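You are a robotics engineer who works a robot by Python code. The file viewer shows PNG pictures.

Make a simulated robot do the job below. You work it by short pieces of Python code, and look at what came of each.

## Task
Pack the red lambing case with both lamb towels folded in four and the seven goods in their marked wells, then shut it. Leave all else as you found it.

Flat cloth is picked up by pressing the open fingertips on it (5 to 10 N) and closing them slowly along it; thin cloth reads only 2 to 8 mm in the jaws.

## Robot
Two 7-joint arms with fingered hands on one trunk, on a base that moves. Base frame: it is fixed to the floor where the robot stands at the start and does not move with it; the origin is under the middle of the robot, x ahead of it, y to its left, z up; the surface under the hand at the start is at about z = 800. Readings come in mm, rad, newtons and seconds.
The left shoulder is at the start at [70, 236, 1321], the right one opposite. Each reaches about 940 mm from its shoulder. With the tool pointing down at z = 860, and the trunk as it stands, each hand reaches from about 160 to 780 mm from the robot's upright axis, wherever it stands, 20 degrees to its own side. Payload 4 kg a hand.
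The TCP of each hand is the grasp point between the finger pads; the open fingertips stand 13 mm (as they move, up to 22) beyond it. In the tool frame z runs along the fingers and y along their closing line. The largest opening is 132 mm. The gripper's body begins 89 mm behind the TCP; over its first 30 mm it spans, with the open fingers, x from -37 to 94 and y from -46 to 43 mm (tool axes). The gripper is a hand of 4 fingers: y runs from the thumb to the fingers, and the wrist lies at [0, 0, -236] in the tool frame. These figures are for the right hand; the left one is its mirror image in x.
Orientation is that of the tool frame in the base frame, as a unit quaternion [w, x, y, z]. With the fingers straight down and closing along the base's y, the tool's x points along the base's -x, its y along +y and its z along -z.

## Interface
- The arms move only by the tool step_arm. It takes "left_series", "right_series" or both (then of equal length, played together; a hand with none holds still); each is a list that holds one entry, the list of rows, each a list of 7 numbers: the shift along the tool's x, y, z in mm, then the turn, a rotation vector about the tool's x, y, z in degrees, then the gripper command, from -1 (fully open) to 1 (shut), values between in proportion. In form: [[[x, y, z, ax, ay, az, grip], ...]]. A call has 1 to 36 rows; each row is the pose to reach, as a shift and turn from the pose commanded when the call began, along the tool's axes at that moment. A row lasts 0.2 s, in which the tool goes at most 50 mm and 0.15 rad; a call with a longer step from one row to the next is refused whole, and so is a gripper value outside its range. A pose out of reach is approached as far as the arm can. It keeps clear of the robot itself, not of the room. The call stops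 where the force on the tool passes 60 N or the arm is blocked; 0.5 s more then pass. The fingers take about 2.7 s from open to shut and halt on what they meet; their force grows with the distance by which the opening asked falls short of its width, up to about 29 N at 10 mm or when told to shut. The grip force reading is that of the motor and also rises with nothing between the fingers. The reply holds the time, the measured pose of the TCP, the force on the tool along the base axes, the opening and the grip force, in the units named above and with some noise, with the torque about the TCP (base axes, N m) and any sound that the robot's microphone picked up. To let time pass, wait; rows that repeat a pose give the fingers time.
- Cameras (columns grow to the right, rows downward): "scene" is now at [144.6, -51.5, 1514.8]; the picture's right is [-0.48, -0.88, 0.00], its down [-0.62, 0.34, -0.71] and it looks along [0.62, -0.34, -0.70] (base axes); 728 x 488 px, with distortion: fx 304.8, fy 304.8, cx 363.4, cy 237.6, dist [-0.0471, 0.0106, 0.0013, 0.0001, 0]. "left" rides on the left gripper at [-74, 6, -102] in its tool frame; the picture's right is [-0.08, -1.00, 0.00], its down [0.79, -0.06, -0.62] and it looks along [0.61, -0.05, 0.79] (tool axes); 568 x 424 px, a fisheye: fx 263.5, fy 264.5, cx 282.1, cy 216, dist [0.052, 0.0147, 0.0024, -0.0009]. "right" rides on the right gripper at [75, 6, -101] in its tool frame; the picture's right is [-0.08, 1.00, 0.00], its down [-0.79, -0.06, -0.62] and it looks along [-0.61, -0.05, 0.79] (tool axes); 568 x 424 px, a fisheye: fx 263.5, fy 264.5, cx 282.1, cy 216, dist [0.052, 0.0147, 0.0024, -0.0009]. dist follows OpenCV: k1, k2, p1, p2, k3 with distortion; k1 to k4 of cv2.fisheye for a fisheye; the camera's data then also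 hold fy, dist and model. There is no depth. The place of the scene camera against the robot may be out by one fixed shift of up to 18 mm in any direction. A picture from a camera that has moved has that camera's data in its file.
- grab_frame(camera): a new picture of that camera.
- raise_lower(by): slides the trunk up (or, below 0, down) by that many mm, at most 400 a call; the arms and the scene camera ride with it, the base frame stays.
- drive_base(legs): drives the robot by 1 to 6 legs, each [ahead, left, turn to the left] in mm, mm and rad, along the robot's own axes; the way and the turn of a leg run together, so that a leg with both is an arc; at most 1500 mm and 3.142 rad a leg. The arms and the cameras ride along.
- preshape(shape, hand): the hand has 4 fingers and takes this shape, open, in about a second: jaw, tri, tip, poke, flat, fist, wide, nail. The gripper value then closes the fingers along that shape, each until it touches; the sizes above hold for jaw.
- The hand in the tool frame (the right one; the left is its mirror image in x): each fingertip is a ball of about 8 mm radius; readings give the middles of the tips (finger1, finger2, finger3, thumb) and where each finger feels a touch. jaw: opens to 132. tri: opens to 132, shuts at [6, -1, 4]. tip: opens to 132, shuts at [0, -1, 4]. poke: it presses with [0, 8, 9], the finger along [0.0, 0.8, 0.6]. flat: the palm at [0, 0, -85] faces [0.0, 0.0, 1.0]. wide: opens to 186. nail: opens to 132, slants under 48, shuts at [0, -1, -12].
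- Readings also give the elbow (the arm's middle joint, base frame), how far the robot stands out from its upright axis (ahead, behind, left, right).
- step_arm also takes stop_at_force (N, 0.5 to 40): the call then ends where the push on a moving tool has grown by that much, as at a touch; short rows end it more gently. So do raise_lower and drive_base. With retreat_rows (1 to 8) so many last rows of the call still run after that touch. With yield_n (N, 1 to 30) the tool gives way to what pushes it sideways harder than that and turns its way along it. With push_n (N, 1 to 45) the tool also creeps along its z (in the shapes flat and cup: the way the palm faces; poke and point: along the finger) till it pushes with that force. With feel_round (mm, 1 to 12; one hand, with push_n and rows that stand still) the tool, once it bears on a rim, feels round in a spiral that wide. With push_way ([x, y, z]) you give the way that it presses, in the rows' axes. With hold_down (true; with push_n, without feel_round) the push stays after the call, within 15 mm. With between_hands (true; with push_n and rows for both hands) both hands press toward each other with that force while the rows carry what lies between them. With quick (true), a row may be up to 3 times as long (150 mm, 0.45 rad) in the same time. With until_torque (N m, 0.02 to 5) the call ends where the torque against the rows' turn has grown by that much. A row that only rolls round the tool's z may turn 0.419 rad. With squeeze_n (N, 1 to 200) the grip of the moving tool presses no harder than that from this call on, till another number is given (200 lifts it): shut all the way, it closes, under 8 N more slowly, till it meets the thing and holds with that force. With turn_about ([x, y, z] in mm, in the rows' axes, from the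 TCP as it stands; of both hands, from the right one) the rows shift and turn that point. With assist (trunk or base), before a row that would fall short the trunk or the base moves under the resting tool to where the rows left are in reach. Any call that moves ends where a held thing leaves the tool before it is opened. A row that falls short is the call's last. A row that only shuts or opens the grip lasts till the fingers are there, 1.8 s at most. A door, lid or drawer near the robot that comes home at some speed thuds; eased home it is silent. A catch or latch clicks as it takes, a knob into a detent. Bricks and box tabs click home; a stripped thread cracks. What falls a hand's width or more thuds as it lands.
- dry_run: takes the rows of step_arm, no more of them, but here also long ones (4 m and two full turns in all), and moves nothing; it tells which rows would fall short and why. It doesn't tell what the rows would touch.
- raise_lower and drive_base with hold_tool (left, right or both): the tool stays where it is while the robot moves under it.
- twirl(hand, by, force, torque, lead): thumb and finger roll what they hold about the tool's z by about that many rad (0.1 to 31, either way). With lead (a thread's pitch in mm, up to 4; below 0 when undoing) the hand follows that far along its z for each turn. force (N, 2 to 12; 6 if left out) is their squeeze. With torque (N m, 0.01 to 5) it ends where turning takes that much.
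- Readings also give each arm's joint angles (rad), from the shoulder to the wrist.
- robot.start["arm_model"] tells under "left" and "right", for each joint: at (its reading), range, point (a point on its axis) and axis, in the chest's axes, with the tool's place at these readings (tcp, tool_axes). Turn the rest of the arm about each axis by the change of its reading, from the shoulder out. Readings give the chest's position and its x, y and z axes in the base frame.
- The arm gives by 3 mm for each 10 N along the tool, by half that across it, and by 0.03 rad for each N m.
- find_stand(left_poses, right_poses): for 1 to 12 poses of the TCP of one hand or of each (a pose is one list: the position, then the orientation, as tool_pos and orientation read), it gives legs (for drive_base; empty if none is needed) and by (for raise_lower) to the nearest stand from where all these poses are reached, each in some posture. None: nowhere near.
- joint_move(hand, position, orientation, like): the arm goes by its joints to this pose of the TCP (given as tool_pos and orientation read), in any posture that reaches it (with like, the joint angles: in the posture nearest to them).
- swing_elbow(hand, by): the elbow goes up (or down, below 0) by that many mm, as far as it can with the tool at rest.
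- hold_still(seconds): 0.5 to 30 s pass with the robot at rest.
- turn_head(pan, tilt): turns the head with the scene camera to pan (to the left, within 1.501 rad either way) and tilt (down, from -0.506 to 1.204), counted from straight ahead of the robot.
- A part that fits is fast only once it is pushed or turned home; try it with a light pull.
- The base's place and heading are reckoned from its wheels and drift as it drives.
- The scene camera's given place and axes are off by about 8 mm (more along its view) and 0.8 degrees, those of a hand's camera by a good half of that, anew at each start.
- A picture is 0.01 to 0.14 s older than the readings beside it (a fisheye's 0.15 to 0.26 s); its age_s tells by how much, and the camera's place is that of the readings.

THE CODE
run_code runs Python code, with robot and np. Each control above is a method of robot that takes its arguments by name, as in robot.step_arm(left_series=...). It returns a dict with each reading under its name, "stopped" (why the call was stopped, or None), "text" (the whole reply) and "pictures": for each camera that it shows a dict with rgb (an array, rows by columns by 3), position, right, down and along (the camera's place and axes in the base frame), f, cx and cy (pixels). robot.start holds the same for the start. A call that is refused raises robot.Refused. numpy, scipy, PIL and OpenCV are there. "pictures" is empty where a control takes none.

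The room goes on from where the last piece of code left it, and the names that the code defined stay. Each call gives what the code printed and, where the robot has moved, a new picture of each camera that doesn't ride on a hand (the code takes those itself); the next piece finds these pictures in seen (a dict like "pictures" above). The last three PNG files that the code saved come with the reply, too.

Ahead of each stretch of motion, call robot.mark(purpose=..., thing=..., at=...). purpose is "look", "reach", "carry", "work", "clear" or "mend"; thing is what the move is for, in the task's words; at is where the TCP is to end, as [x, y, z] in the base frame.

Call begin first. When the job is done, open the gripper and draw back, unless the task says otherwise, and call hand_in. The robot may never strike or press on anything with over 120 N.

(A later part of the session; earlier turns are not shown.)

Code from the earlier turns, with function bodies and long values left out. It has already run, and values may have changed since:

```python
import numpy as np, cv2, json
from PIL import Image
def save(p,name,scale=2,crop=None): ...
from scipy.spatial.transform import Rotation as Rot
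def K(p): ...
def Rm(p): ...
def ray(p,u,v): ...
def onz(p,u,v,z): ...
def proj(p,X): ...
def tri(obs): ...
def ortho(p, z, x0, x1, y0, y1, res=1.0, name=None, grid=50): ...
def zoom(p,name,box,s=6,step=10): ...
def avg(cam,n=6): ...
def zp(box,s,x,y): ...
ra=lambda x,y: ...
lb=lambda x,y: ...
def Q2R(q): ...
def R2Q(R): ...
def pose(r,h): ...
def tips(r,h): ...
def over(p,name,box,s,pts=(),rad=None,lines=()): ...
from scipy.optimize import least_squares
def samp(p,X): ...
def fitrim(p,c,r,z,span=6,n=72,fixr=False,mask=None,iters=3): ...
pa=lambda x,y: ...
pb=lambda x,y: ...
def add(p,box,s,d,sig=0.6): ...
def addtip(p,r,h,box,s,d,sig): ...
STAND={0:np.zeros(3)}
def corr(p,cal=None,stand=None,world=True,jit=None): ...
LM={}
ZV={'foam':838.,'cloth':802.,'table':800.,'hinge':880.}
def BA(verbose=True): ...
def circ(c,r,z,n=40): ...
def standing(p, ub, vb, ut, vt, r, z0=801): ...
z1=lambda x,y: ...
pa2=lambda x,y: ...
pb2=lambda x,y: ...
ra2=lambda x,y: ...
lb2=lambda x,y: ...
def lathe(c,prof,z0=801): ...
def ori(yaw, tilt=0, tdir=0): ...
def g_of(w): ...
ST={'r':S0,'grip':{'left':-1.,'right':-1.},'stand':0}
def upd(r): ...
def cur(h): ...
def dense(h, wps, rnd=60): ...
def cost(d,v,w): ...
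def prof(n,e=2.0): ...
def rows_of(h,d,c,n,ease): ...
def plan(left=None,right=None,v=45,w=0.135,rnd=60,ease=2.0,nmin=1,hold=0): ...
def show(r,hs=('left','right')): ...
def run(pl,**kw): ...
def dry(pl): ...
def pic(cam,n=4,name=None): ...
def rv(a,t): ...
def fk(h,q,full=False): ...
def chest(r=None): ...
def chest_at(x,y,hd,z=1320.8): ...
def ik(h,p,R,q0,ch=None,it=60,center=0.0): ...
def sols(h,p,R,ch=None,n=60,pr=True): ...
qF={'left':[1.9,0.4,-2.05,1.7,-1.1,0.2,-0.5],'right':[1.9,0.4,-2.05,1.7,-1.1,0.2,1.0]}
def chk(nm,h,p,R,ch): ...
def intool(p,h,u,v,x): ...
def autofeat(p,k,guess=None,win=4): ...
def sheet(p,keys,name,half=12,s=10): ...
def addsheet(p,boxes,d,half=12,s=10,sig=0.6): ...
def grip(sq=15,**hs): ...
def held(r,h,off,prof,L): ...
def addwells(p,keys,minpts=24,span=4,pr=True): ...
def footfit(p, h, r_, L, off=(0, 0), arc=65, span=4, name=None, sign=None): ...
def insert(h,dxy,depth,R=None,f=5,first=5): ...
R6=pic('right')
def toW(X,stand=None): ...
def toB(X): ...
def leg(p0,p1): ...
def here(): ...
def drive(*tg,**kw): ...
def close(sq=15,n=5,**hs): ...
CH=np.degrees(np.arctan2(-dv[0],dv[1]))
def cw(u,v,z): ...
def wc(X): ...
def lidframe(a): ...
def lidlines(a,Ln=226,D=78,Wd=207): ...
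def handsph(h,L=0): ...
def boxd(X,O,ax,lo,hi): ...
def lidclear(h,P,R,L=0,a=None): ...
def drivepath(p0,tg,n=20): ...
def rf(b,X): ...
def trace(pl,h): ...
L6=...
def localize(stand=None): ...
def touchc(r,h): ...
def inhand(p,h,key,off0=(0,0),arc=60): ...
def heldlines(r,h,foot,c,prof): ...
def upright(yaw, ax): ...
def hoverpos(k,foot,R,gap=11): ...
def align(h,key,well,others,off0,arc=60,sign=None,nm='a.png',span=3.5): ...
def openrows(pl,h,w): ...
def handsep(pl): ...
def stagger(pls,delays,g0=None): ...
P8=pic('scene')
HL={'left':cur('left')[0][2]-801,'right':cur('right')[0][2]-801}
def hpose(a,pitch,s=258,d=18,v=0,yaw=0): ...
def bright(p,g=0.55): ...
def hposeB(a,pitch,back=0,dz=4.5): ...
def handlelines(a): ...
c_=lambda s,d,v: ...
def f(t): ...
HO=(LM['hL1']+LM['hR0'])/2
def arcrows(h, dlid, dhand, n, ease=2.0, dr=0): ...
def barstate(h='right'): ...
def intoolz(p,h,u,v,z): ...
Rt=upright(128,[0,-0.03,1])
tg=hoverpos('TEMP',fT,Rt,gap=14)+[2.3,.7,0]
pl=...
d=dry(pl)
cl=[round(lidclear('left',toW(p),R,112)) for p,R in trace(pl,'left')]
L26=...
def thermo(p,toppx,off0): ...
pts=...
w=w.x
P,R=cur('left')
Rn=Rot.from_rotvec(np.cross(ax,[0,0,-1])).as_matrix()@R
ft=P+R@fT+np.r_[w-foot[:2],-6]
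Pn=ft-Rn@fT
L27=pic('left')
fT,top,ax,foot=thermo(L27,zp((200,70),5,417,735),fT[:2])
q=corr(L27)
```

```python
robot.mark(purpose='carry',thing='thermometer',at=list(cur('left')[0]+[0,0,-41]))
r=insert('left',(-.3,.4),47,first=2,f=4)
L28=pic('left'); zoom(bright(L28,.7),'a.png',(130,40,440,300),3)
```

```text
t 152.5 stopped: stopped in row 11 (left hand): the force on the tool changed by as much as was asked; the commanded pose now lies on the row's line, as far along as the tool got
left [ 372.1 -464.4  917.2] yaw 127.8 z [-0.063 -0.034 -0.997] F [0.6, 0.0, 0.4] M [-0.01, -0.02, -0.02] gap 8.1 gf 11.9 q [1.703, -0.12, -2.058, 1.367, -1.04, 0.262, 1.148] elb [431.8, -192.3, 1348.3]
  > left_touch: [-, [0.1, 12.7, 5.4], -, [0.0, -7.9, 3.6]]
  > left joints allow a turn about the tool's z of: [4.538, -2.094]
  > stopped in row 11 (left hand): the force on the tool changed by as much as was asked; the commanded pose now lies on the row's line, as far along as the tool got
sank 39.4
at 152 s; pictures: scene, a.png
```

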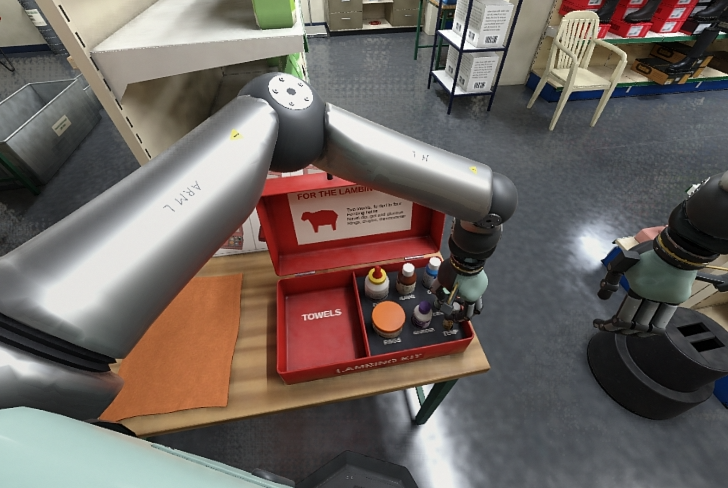

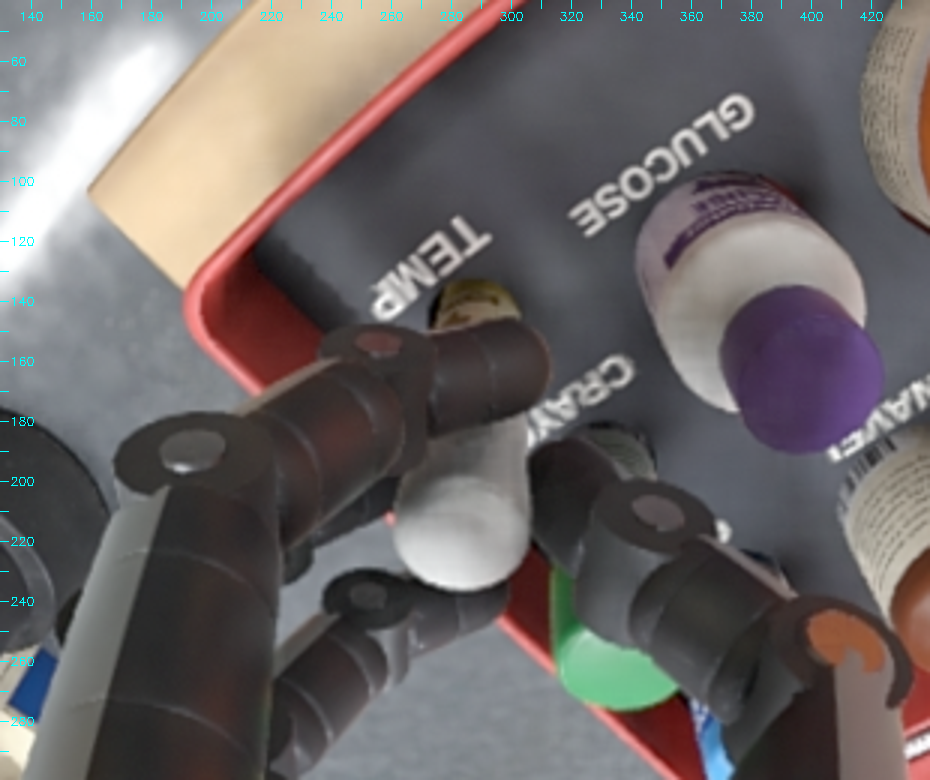

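```python
def towel(pre):
    c={k:LM[pre+k][:2] for k in('NL','NR','FL','FR')}; ctr=np.mean(list(c.values()),0); d=(c['FL']+c['FR']-c['NL']-c['NR'])/2; w=(c['FL']+c['NL']-c['FR']-c['NR'])/2
    return ctr,np.degrees(np.arctan2(d[1],d[0])),np.linalg.norm(d),np.linalg.norm(w)
print(towel('o'),towel('w'))
T1=[75,205,-7.5]; ch=chest_at(*T1); oc,oh,_,_=towel('o'); ou=np.array([np.cos(np.radians(oh)),np.sin(np.radians(oh)),0]); ov=np.array([-ou[1],ou[0],0]); O=np.r_[oc,0]
qF['left'][6]=1.0
for v_,z,tl in((0,816,0),(-50,975,0),(90,830,20)):
    chk('far','left',O+ou*136+ov*v_+[0,0,z],ori(oh+180,tl,oh-90),ch); chk('near','right',O-ou*136+ov*v_+[0,0,z],ori(oh,tl,oh-90),ch)
chk('second','right',O+ov*25+[0,0,820],ori(oh+90),ch); chk('up','right',O+ov*25+[0,0,1075],ori(oh+90),ch); chk('over','right',cw(-50,113,1075),ori(CH+90),ch); chk('down','right',cw(-190,113,880),ori(CH+90,20,CH),ch)
b=here(); Xl,Xr=[440,190,1010],[385,-100,1010]
for tgs in([T1],):
    pth=drivepath(b,tgs,16); print('right',[round(lidclear('right',rf(q,Xr),ori(q[2]+0))) for q in pth]); print('left',[round(lidclear('left',rf(q,Xl),ori(q[2]+180))) for q in pth])
```

```text
(array([539.09413154, 151.01269345]), np.float64(-7.545023601076251), np.float64(342.55565398521935), np.float64(263.2936050764186)) (array([571.61349245, 448.90905008]), np.float64(-7.587900905022765), np.float64(342.9292612146155), np.float64(264.548213328731))
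far left err 0.0 margin 0.27 [ 1.33 -0.1  -1.91  0.7  -1.19  0.08  0.85] [ 492.  325. 1231.]
near right err 0.0 margin 0.28 [ 1.35  0.11 -2.    1.87 -1.19 -0.33  1.74] [ 444.  -90. 1235.]
far left err 0.0 margin 0.23 [ 1.71 -0.16 -2.05  0.94 -1.24  0.4   1.13] [ 496.  307. 1355.]
near right err 0.0 margin 0.24 [ 1.85  0.25 -1.97  2.27 -1.14  0.    1.97] [ 434. -135. 1405.]
far left err 0.0 margin 0.49 [ 1.31  0.42 -1.76  1.14 -0.98  0.17  0.73] [ 501.  504. 1230.]
near right err 20.8 margin 0.00 [ 1.36 -0.4  -2.03  1.33 -1.47 -0.04  1.78] [ 428.   86. 1243.]
second right err 0.0 margin 0.31 [ 1.39  0.04 -1.95  1.4  -1.16 -0.11 -0.19] [ 451.  -64. 1250.]
up right err 0.0 margin 0.33 [ 2.06  0.08 -1.97  1.74 -1.13  0.43  0.09] [ 421.  -73. 1477.]
over right err 0.0 margin 0.09 [ 2.13  0.93 -2.15  1.83 -1.38  0.29 -0.76] [ 278. -321. 1429.]
down right err 0.0 margin 0.17 [ 1.17  1.47 -1.79  2.34 -0.81 -0.66 -0.99] [ 122. -382. 1291.]
right [246, 233, 222, 212, 202, 193, 185, 177, 170, 163, 157, 152, 153, 161, 175, 195]
left [89, 82, 76, 71, 74, 90, 105, 124, 149, 178, 209, 242, 275, 309, 344, 379]
at 152 s; pictures: none, as the robot has not moved
```

```python
T1=[75,185,-7.5]; ch=chest_at(*T1)
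for v_,z,tl in((0,816,0),(-85,945,0),(45,825,8)):
    chk('far','left',O+ou*136+ov*v_+[0,0,z],ori(oh+180,tl,oh-90),ch); chk('near','right',O-ou*136+ov*v_+[0,0,z],ori(oh,tl,oh-90),ch)
P,R=cur('left'); ST['grip']['left']=g_of(38); Xl,Xr=[450,170,1000],[370,-130,1000]
pl_=openrows(plan(left=[(P+[0,0,90],None,38),(toB(rf(b,Xl)),ori(b[2]+180),54)],v=44,rnd=50),'left',38)
pr_=plan(right=[(toB(rf(b,Xr)),ori(b[2]),54)],v=40)
pl=stagger([pl_,pr_],[0,4]); d=dry(pl); print(handsep(pl),[round(lidclear('left',toW(p),R)) for p,R in trace(pl,'left')]); print([p.round().tolist() for p,R in trace(pl,'right')])
pth=drivepath(b,[T1],16); cr=[round(lidclear('right',rf(q,Xr),ori(q[2]+0))) for q in pth]; cl=[round(lidclear('left',rf(q,Xl),ori(q[2]+180))) for q in pth]; print(cr,cl)
```

```text
far left err 0.0 margin 0.28 [ 1.34 -0.02 -1.89  0.8  -1.19  0.05  0.87] [ 500.  330. 1234.]
near right err 0.0 margin 0.27 [ 1.35  0.06 -2.    1.83 -1.2  -0.32  1.76] [ 446.  -90. 1234.]
far left err 0.0 margin 0.19 [ 1.63 -0.21 -2.04  0.84 -1.24  0.36  1.1 ] [ 490.  269. 1328.]
near right err 0.0 margin 0.25 [ 1.76  0.29 -2.01  2.27 -1.16 -0.09  1.92] [ 436. -169. 1374.]
far left err 0.0 margin 0.37 [ 1.35  0.23 -1.83  1.05 -1.1   0.06  0.84] [ 511.  418. 1240.]
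near right err 0.0 margin 0.18 [ 1.41 -0.22 -2.04  1.61 -1.28 -0.13  1.85] [ 448.    4. 1255.]
18 rows; every row is in reach
left fingertips at the last pose, as now bent (base frame): [[449.0, -196.0, 997.0], [459.0, -224.0, 994.0], [488.0, -219.0, 997.0], [476.0, -195.0, 996.0]]
right fingertips at the last pose, as now bent (base frame): [[241.0, -386.0, 995.0], [261.0, -398.0, 996.0], [281.0, -409.0, 996.0], [230.0, -451.0, 997.0]]
[129, 128, 128, 144, 178, 206, 231, 253, 270, 278, 267, 247, 228, 210, 193, 177, 166, 163] [126, 128, 134, 138, 133, 125, 118, 107, 96, 89, 86, 86, 86, 86, 86, 86, 86, 86]
[[234.0, -660.0, 1047.0], [234.0, -660.0, 1047.0], [234.0, -660.0, 1047.0], [234.0, -660.0, 1047.0], [235.0, -655.0, 1046.0], [235.0, -641.0, 1043.0], [236.0, -621.0, 1039.0], [237.0, -601.0, 1035.0], [238.0, -582.0, 1031.0], [239.0, -562.0, 1027.0], [240.0, -542.0, 1024.0], [241.0, -523.0, 1020.0], [242.0, -503.0, 1016.0], [243.0, -483.0, 1012.0], [244.0, -464.0, 1008.0], [245.0, -444.0, 1004.0], [246.0, -429.0, 1001.0], [246.0, -424.0, 1000.0]]
[269, 257, 245, 234, 223, 214, 205, 197, 188, 181, 174, 168, 163, 161, 165, 176] [86, 78, 72, 66, 61, 68, 85, 99, 119, 145, 174, 205, 237, 270, 303, 336]
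at 152 s; pictures: scene
```

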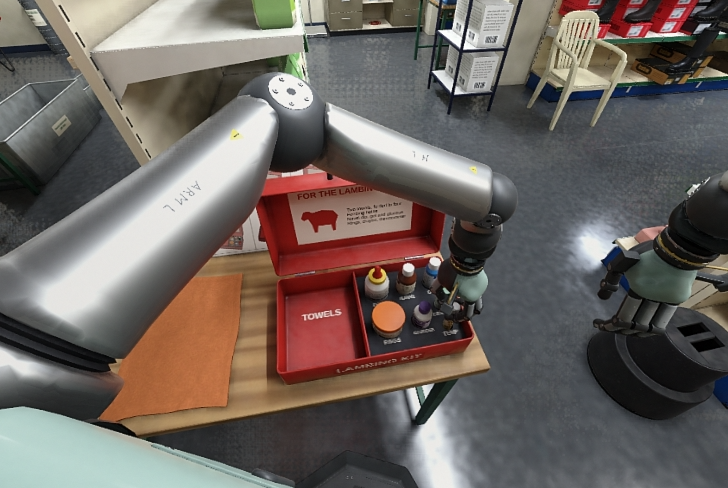

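```python
robot.mark(purpose='clear',thing='thermometer',at=list(toB(rf(b,Xl))))
r=run(pl)
P14=pic('scene'); zoom(P14,'a.png',(340,240,490,380),6)
robot.mark(purpose='reach',thing='orange towel',at=list(rf(T1,Xl)))
r=drive(T1)
P15=pic('scene'); L29=pic('left'); R22=pic('right')
a=np.array(Image.fromarray(L29['rgb']).resize((852,636))); b_=np.array(Image.fromarray(R22['rgb']).resize((852,636))); Image.fromarray(np.hstack([a,b_])).save('b.png')
b15=sheet(P15,['wNL','wNR','wFR','wFL','oNL','oNR','oFL','oFR','tNL','tFL','cardL','hL1'],'c.png',half=15,s=8)
```

```text
t 158.3 stopped: None
left [ 466.7 -206.9  997.9] yaw 149.7 z [-0.004  0.001 -1.   ] F [0.1, -0.5, 0.4] M [-0.04, 0.0, -0.02] gap 53.2 gf 0.1 q [1.939, 0.642, -2.056, 2.103, -1.201, 0.124, 1.419] elb [510.3, 58.2, 1411.9]
right [ 246.8 -423.5 1001. ] yaw -30.0 z [ 0.004  0.001 -1.   ] F [-0.4, 0.7, 1.0] M [-0.02, -0.01, 0.01] gap 53.0 gf 0.0 q [1.923, 0.555, -1.977, 2.34, -1.211, 0.061, 1.723] elb [107.1, -651.3, 1412.0]
  > left joints allow a turn about the tool's z of: [4.538, -1.571]
  > right joints allow a turn about the tool's z of: [1.222, -4.712]
legs [[-28.616, 320.56, 0.395]] now [ 71.7 182.1  -8.2]
t 160.9 stopped: None
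left [541.2 286.  998.4] yaw 171.7 z [-0.004 -0.002 -1.   ] F [0.2, -0.2, -0.2] M [-0.06, -0.03, -0.01] gap 53.6 gf 0.0 q [1.939, 0.642, -2.058, 2.103, -1.201, 0.124, 1.419] elb [482.5, 546.9, 1410.5]
right [ 420.     1.5 1001.5] yaw -7.8 z [ 0.002 -0.    -1.   ] F [-0.3, 0.5, 0.0] M [-0.05, 0.03, -0.04] gap 53.3 gf 0.0 q [1.923, 0.555, -1.977, 2.34, -1.211, 0.063, 1.723] elb [375.3, -260.8, 1415.6]
at 161 s; pictures: scene, a.png, b.png, c.png
```

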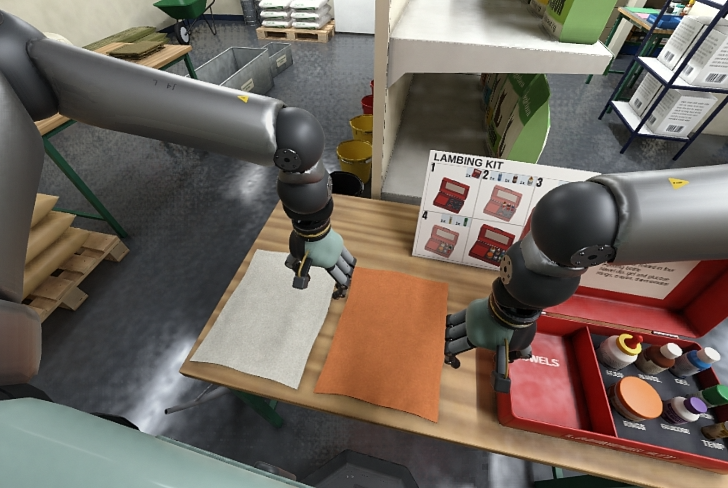

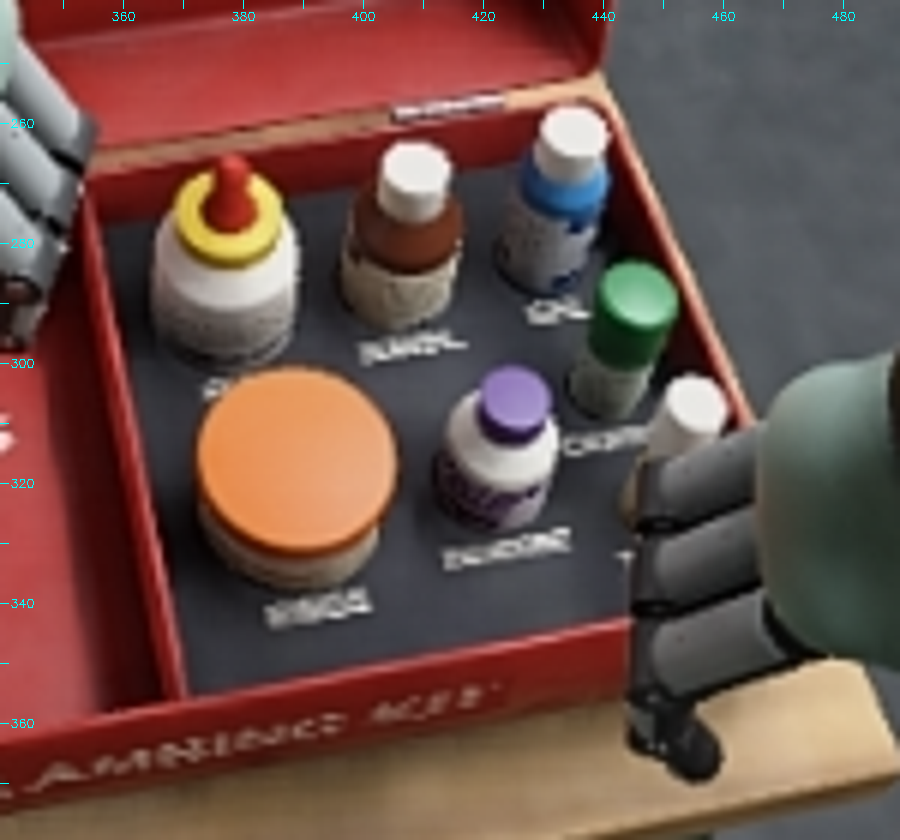

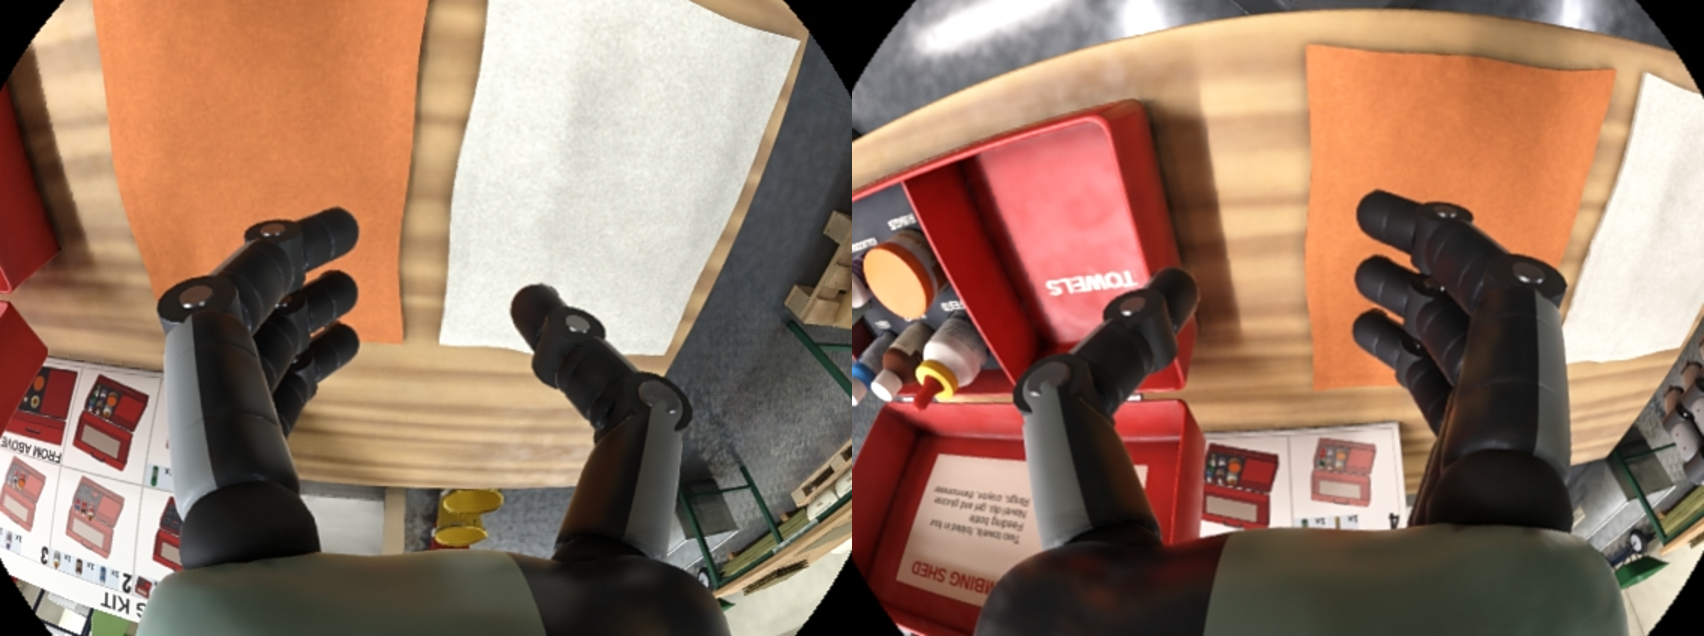

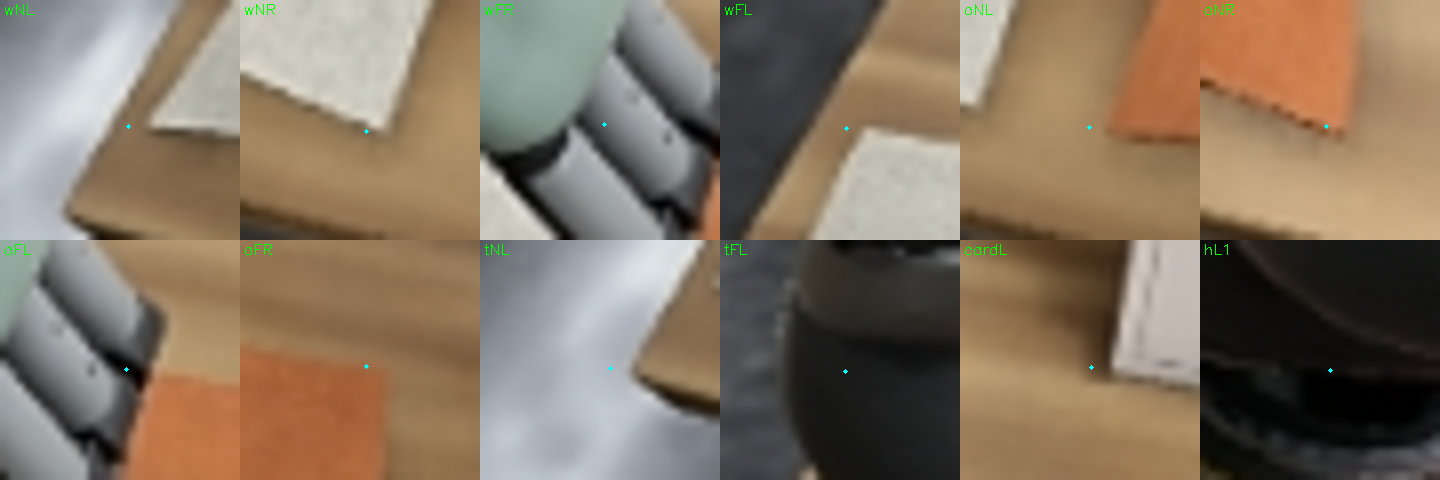

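```python
addsheet(P15,b15,dict(wNL=(148,128),wNR=(387,134),wFL=(864,127),oNL=(1106,135),oNR=(1345,135),oFR=(389,371),tNL=(634,372),cardL=(1112,374)),half=15,s=8)
add(L29,(0,0),1.5,dict(oFL=(402,343),wFR=(439,344),wFL=(664,354),wNL=(800,40)),.8)
add(R22,(0,0),1.5,dict(oNR=(1306-852,44),oNL=(1616-852,69),wNR=(1645-852,72),oFR=(1313-852,389),cardL=(1398-852,422)),.8)
localize()
def topview(ps,name,u0=-260,u1=260,v0=-220,v1=220,z=804,res=.8,O_=None,hd=None,marks=(),gam=1):
    O_=O if O_ is None else O_; hd=oh if hd is None else hd; a=np.array([np.cos(np.radians(hd)),np.sin(np.radians(hd)),0]); c=np.array([-a[1],a[0],0])
    us=np.arange(u1,u0,-res); vs=np.arange(v1,v0,-res); UU,VV=np.meshgrid(us,vs,indexing='ij'); X=np.r_[O_[:2],z]+UU[...,None]*a+VV[...,None]*c; ims=[]
    for p in ps:
        q=corr(p); uv=proj(q,X.reshape(-1,3)).reshape(len(us),len(vs),2).astype(np.float32); im=cv2.remap(bright(q,gam)['rgb'],uv[...,0],uv[...,1],cv2.INTER_CUBIC)
        for u in np.arange(np.ceil(u0/50)*50,u1,50):
            rr=int(round((u1-u)/res)); ov_=im.copy(); cv2.line(ov_,(0,rr),(im.shape[1],rr),(0,255,255),1); im=cv2.addWeighted(ov_,.3,im,.7,0); cv2.putText(im,str(int(u)),(2,rr-2),0,.4,(0,255,255),1)
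        for v in np.arange(np.ceil(v0/50)*50,v1,50):
            cc=int(round((v1-v)/res)); ov_=im.copy(); cv2.line(ov_,(cc,0),(cc,im.shape[0]),(0,255,255),1); im=cv2.addWeighted(ov_,.3,im,.7,0); cv2.putText(im,str(int(v)),(cc+2,12),0,.4,(0,255,255),1)
        for m in marks: d_=np.array(m[:2])-O_[:2]; cv2.circle(im,(int((v1-d_@c[:2])/res),int((u1-d_@a[:2])/res)),4,(0,0,255),1)
        ims.append(im)
    Image.fromarray(np.hstack(ims)).save(name)
topview([P15,R22,P8],'a.png',-220,220,-190,190,res=.75)
topview([R6,L6,R22],'b.png',-260,30,-30,240,z=879,res=.55,O_=HO,hd=CH)
```

```text
stand 5 [3.56 2.22 0.66] rms 0.88 here [ 72.6 185.3  -8. ]
at 161 s; pictures: a.png, b.png
```

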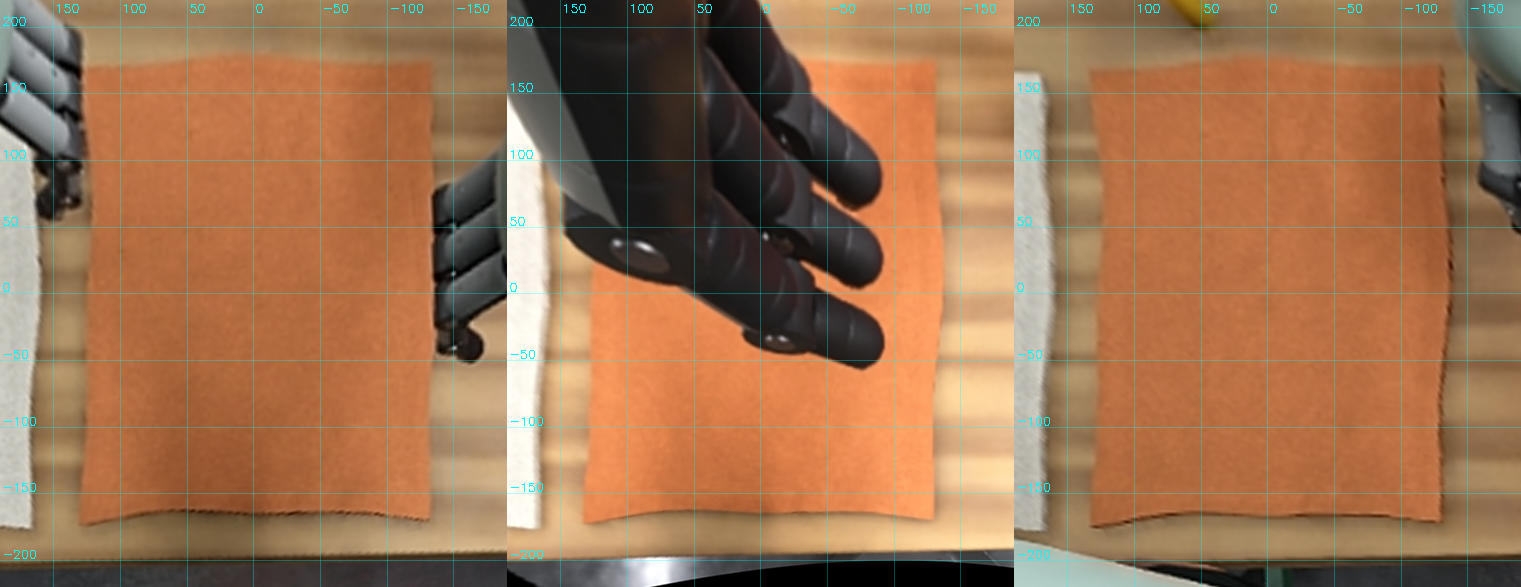

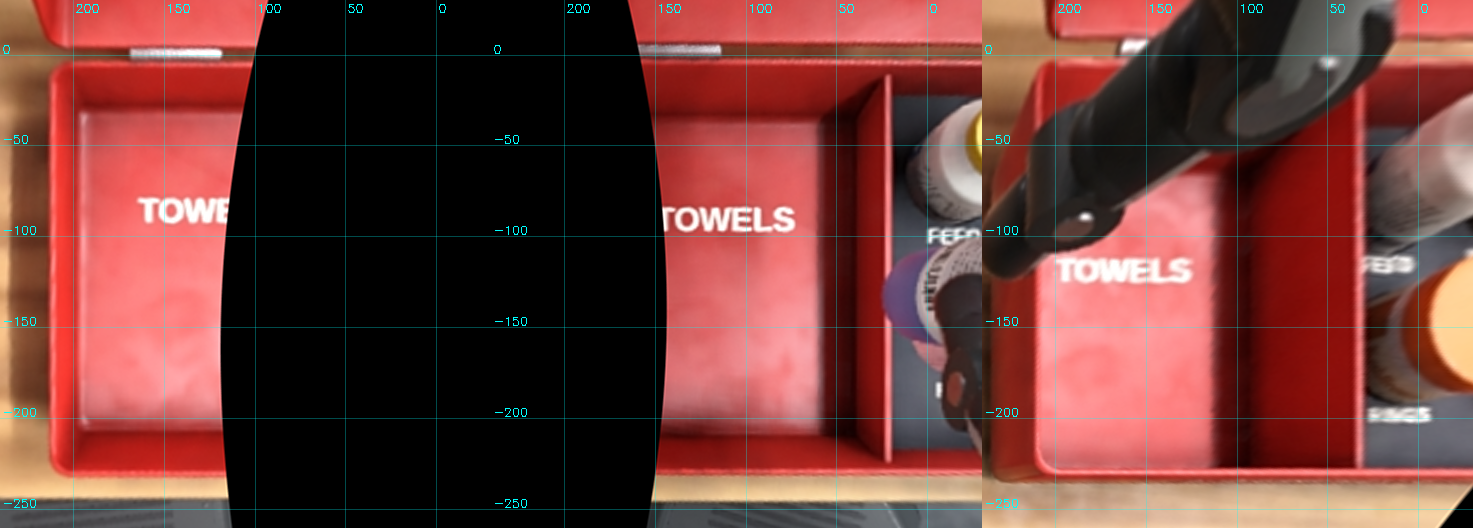

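```python
def oriW(yaw,tilt=0,tdir=0,th=0): s=STAND[ST['stand']][2]; return ori(yaw-s,tilt,tdir-s)@Rot.from_euler('x',th,degrees=True).as_matrix()
print(ST['r']['left_fingertips'],ST['r']['right_fingertips'])
pL=toB(O+ou*141+ov*-3+[0,0,822]); pR=toB(O+ou*-128+ov*-3+[0,0,822]); RL=oriW(oh+180,th=-1.5); RR=oriW(oh,th=-1.5)
pl=plan(left=[(pL+[0,0,60],RL),(pL,None,54)],right=[(pR+[0,0,70],RR),(pR,None,54)],v=38,rnd=45,ease=3); d=dry(pl); print(handsep(pl))
if 'every row' in d['text']:
    robot.mark(purpose='reach',thing='orange towel',at=list(pR))
    r=run(pl); print(pL,pR)
def both(name='a.png',s=1.5,g=1):
    l=pic('left',2); r_=pic('right',2); sz=(int(568*s),int(424*s))
    Image.fromarray(np.hstack([np.array(Image.fromarray(bright(p,g)['rgb']).resize(sz,Image.BICUBIC)) for p in(l,r_)])).save(name); return l,r_
l_,r_=both()
```

```text
[[-23.5, 33.9, 4.6], [0.0, 35.5, 5.4], [22.8, 34.1, 5.4], [0.5, -37.0, 3.1]] [[22.7, 34.8, 5.6], [0.1, 34.7, 5.0], [-23.1, 35.3, 5.3], [0.9, -36.0, 4.2]]
11 rows; every row is in reach
left fingertips at the last pose, as now bent (base frame): [[647.0, 88.0, 818.0], [670.0, 83.0, 818.0], [693.0, 81.0, 818.0], [680.0, 154.0, 818.0]]
right fingertips at the last pose, as now bent (base frame): [[390.0, 195.0, 817.0], [413.0, 192.0, 818.0], [436.0, 189.0, 818.0], [403.0, 122.0, 817.0]]
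[155, 136, 112, 100, 87, 79, 81, 97, 103, 104, 104]
t 163.6 stopped: None
left [674.7 117.7 822.1] yaw 171.9 z [-0.002 -0.024 -1.   ] F [0.0, 0.7, -0.4] M [0.02, -0.01, 0.0] gap 53.6 gf 0.2 q [1.501, -0.007, -2.171, 1.004, -0.991, 0.251, 1.114] elb [513.4, 324.5, 1272.6]
right [407.3 156.9 822.5] yaw -8.5 z [ 0.006  0.028 -1.   ] F [0.3, -0.3, 1.1] M [0.01, 0.0, -0.04] gap 53.3 gf 0.0 q [1.492, 0.019, -2.108, 1.899, -1.054, -0.255, 1.831] elb [452.0, -95.5, 1271.0]
  > left joints allow a turn about the tool's z of: [4.363, -2.443]
  > right joints allow a turn about the tool's z of: [1.222, -5.061]
[674.24019232 120.38130212 822.        ] [407.99051356 158.74936902 822.        ]
at 164 s; pictures: scene, a.png
```

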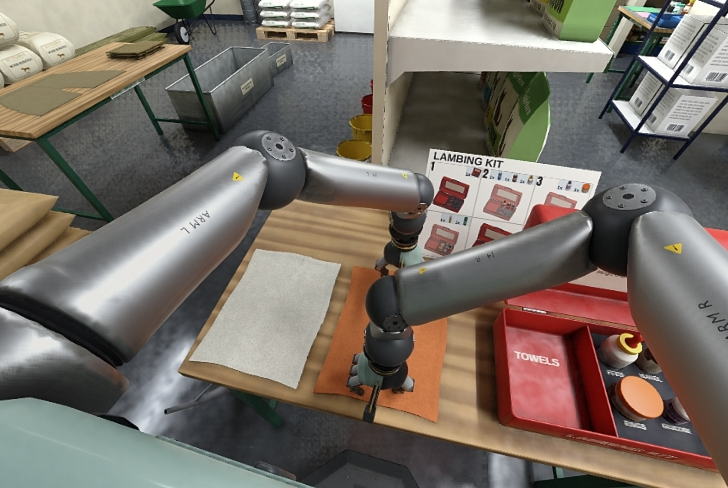

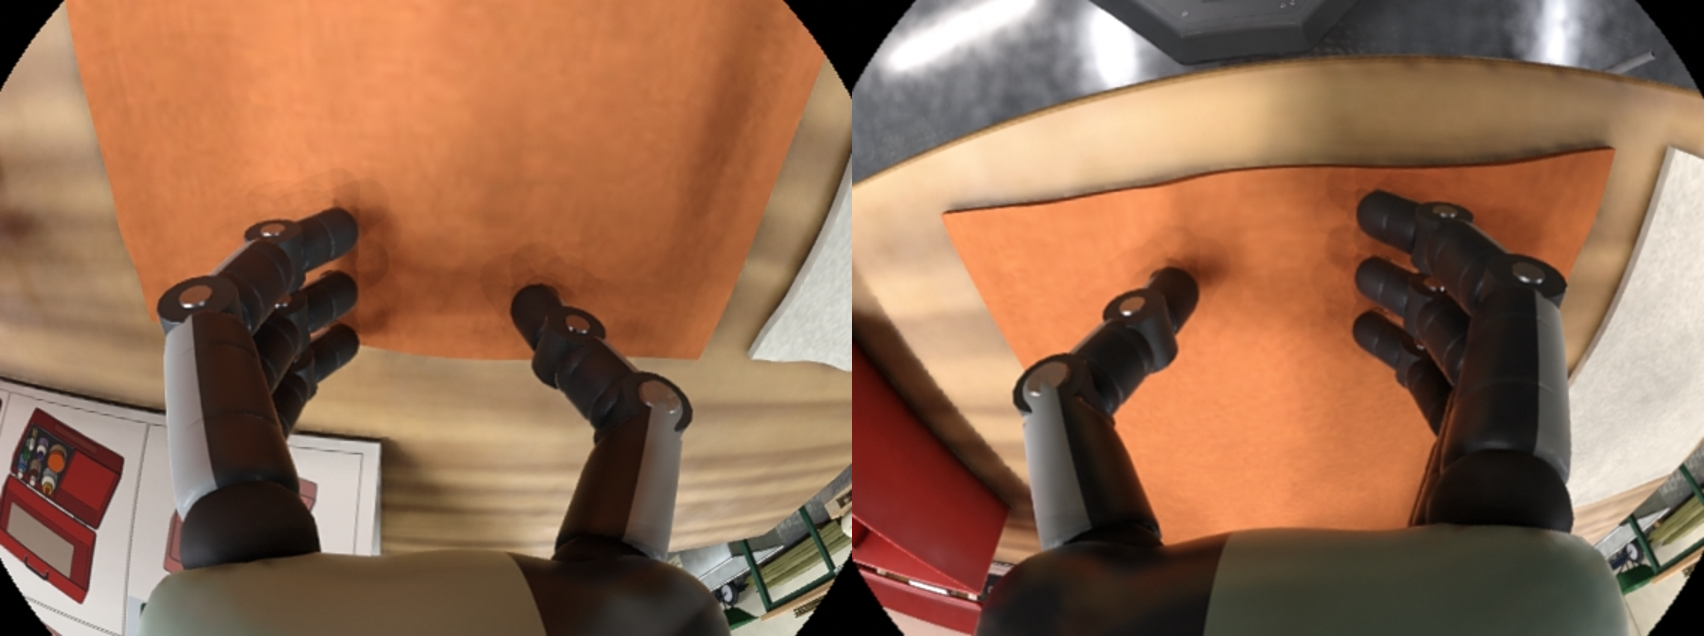

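```python
robot.mark(purpose='work',thing='orange towel',at=list(cur('right')[0]-[0,0,7]))
pl={h+'_series':[[[0,0,0,0,0,0,ST['grip'][h]]]*6] for h in('left','right')}
r=run(pl,push_n=7,squeeze_n=20); print(r['left_fingertips'],r['right_fingertips'])
l_,r_=both()
```

```text
t 165.3 stopped: None
left [674.8 118.  816.9] yaw 171.9 z [ 0.001 -0.02  -1.   ] F [-1.9, 0.9, 7.7] M [0.12, 0.01, -0.01] gap 52.8 gf 0.0 q [1.487, -0.017, -2.178, 0.976, -0.988, 0.255, 1.107] elb [512.6, 321.8, 1266.0]
right [407.6 158.3 816.2] yaw -8.3 z [ 0.008  0.022 -1.   ] F [0.4, -0.4, 6.6] M [-0.15, 0.04, 0.01] gap 53.9 gf 0.1 q [1.48, 0.016, -2.115, 1.881, -1.049, -0.258, 1.819] elb [453.5, -93.8, 1267.8]
  > left_mean force: [-0.72, 0.06, 4.19]
  > right_mean force: [0.48, -0.03, 4.36]
  > left joints allow a turn about the tool's z of: [4.363, -2.443]
  > right joints allow a turn about the tool's z of: [1.396, -5.061]
[[-23.5, 33.9, 4.6], [0.0, 34.2, 5.9], [22.8, 34.1, 5.4], [-0.2, -35.5, 3.6]] [[23.2, 35.4, 4.6], [0.1, 34.7, 5.0], [-23.1, 35.3, 5.3], [0.5, -35.1, 2.9]]
at 165 s; pictures: scene, a.png
```

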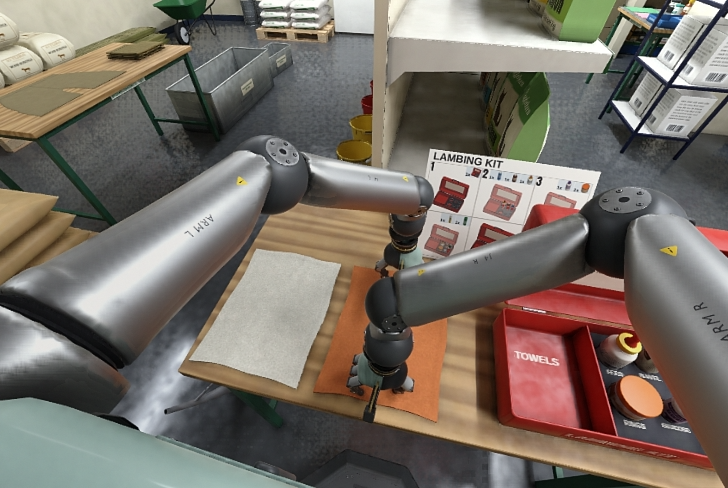

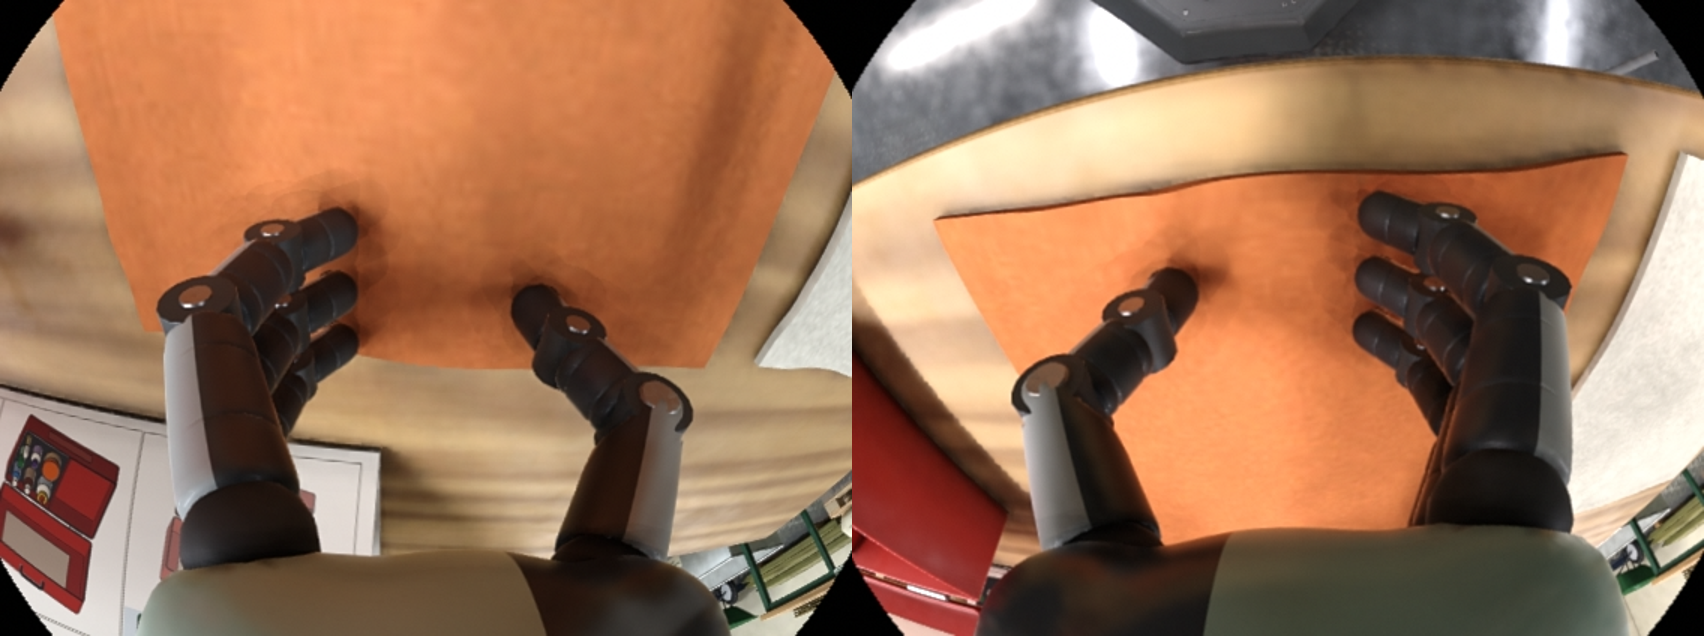

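```python
def pinchrows(hs,n=10,hold=4):
    return {h+'_series':[[[0,0,0,0,0,0,float(g)] for g in list(np.linspace(ST['grip'][h],1,n+1)[1:])+[1.]*hold]] for h in hs}
r=run(pinchrows(('left','right')),push_n=7,squeeze_n=20); print(r['left_fingertips'],r['right_fingertips'])
l_,r_=both()
```

```text
t 171.2 stopped: None
left [674.9 118.2 815.2] yaw 171.7 z [-0.002 -0.026 -1.   ] F [-0.9, 1.0, 7.7] M [-0.02, 0.03, 0.04] gap 6.8 gf 19.9 q [1.482, -0.014, -2.173, 0.974, -0.984, 0.251, 1.1] elb [512.6, 318.9, 1266.4]
right [407.7 157.8 815.7] yaw -8.3 z [ 0.008  0.029 -1.   ] F [1.6, 0.2, 7.0] M [0.09, 0.0, 0.02] gap 7.5 gf 21.0 q [1.475, 0.019, -2.115, 1.88, -1.044, -0.264, 1.812] elb [451.3, -94.9, 1267.8]
  > left_mean force: [-0.31, -0.12, 6.64]
  > right_mean force: [0.77, 0.47, 6.58]
  > left joints allow a turn about the tool's z of: [4.363, -2.443]
  > right joints allow a turn about the tool's z of: [1.396, -5.061]
[[-23.0, 5.0, 1.9], [-0.1, 12.6, 4.2], [23.0, 2.9, 0.7], [0.0, -6.9, 1.4]] [[23.3, 5.5, 1.9], [-0.1, 13.7, 4.4], [-23.5, 6.3, 2.6], [-0.4, -6.3, 1.2]]
at 171 s; pictures: scene, a.png
```

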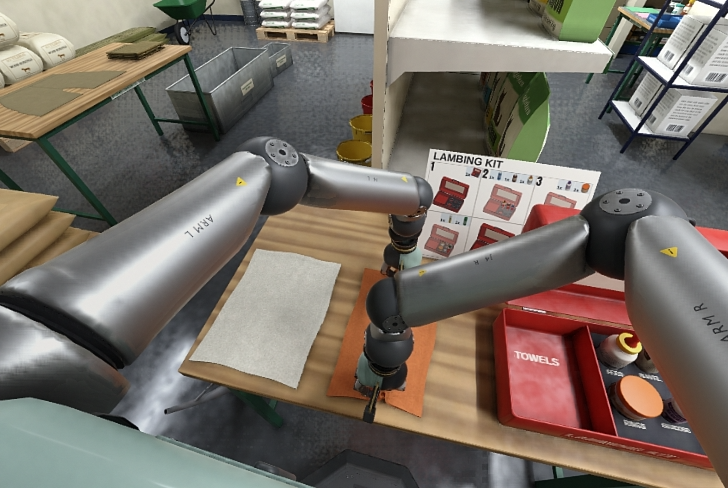

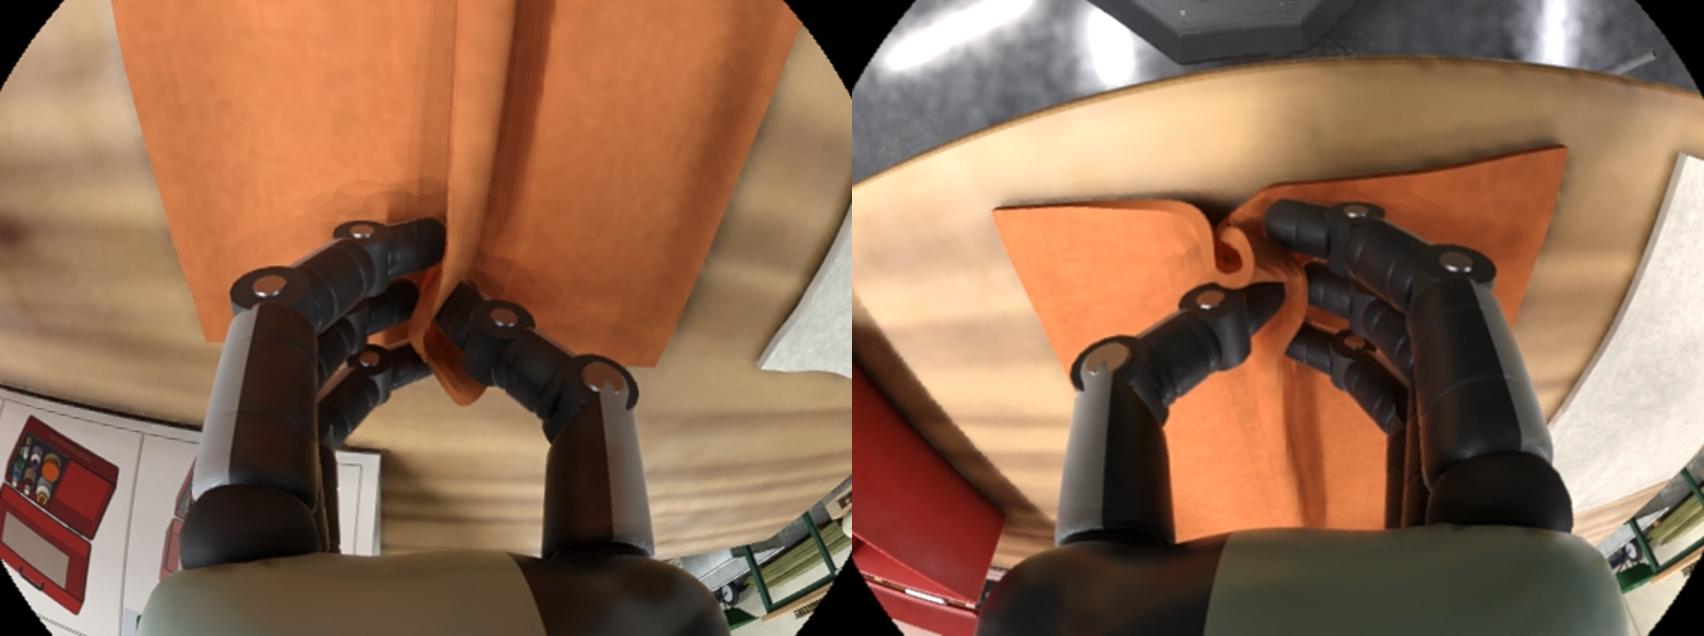

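```python
PL,_=cur('left'); PR,_=cur('right'); ovB=Rot.from_euler('z',-STAND[ST['stand']][2],degrees=True).apply(ov); ouB=Rot.from_euler('z',-STAND[ST['stand']][2],degrees=True).apply(ou)
pl=plan(left=[(PL+[0,0,95]+ouB*1,),(PL+[0,0,140]-ovB*75+ouB*1.5,oriW(oh+180))],right=[(PR+[0,0,95]-ouB*1,),(PR+[0,0,140]-ovB*75-ouB*1.5,oriW(oh))],v=20,rnd=45,ease=3); d=dry(pl)
if 'every row' in d['text']:
    robot.mark(purpose='work',thing='orange towel, first fold',at=list(PR+[0,0,140]-ovB*75))
    r=run(pl); l_,r_=both(); P16=pic('scene'); zoom(P16,'b.png',(290,200,520,440),4)
```

```text
12 rows; every row is in reach
left fingertips at the last pose, as now bent (base frame): [[642.0, 42.0, 950.0], [663.0, 30.0, 948.0], [688.0, 37.0, 951.0], [666.0, 50.0, 951.0]]
right fingertips at the last pose, as now bent (base frame): [[374.0, 92.0, 951.0], [398.0, 98.0, 948.0], [420.0, 87.0, 949.0], [395.0, 78.0, 952.0]]
t 173.9 stopped: None
left [665.8  42.2 953.5] yaw 171.9 z [-0.002 -0.002 -1.   ] F [-3.3, -0.5, -1.0] M [0.01, 0.01, 0.01] gap 4.6 gf 20.0 q [1.7, -0.159, -2.072, 0.962, -1.197, 0.398, 1.171] elb [496.4, 270.9, 1347.9]
right [396.9  83.8 953.2] yaw -8.4 z [-0.002  0.002 -1.   ] F [2.2, -1.5, -0.2] M [0.02, 0.0, 0.02] gap 7.0 gf 20.1 q [1.752, 0.271, -1.937, 2.265, -1.216, -0.066, 1.948] elb [434.9, -177.0, 1368.6]
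  > left joints allow a turn about the tool's z of: [4.538, -2.094]
  > right joints allow a turn about the tool's z of: [1.047, -5.061]
at 175 s; pictures: scene, a.png, b.png
```

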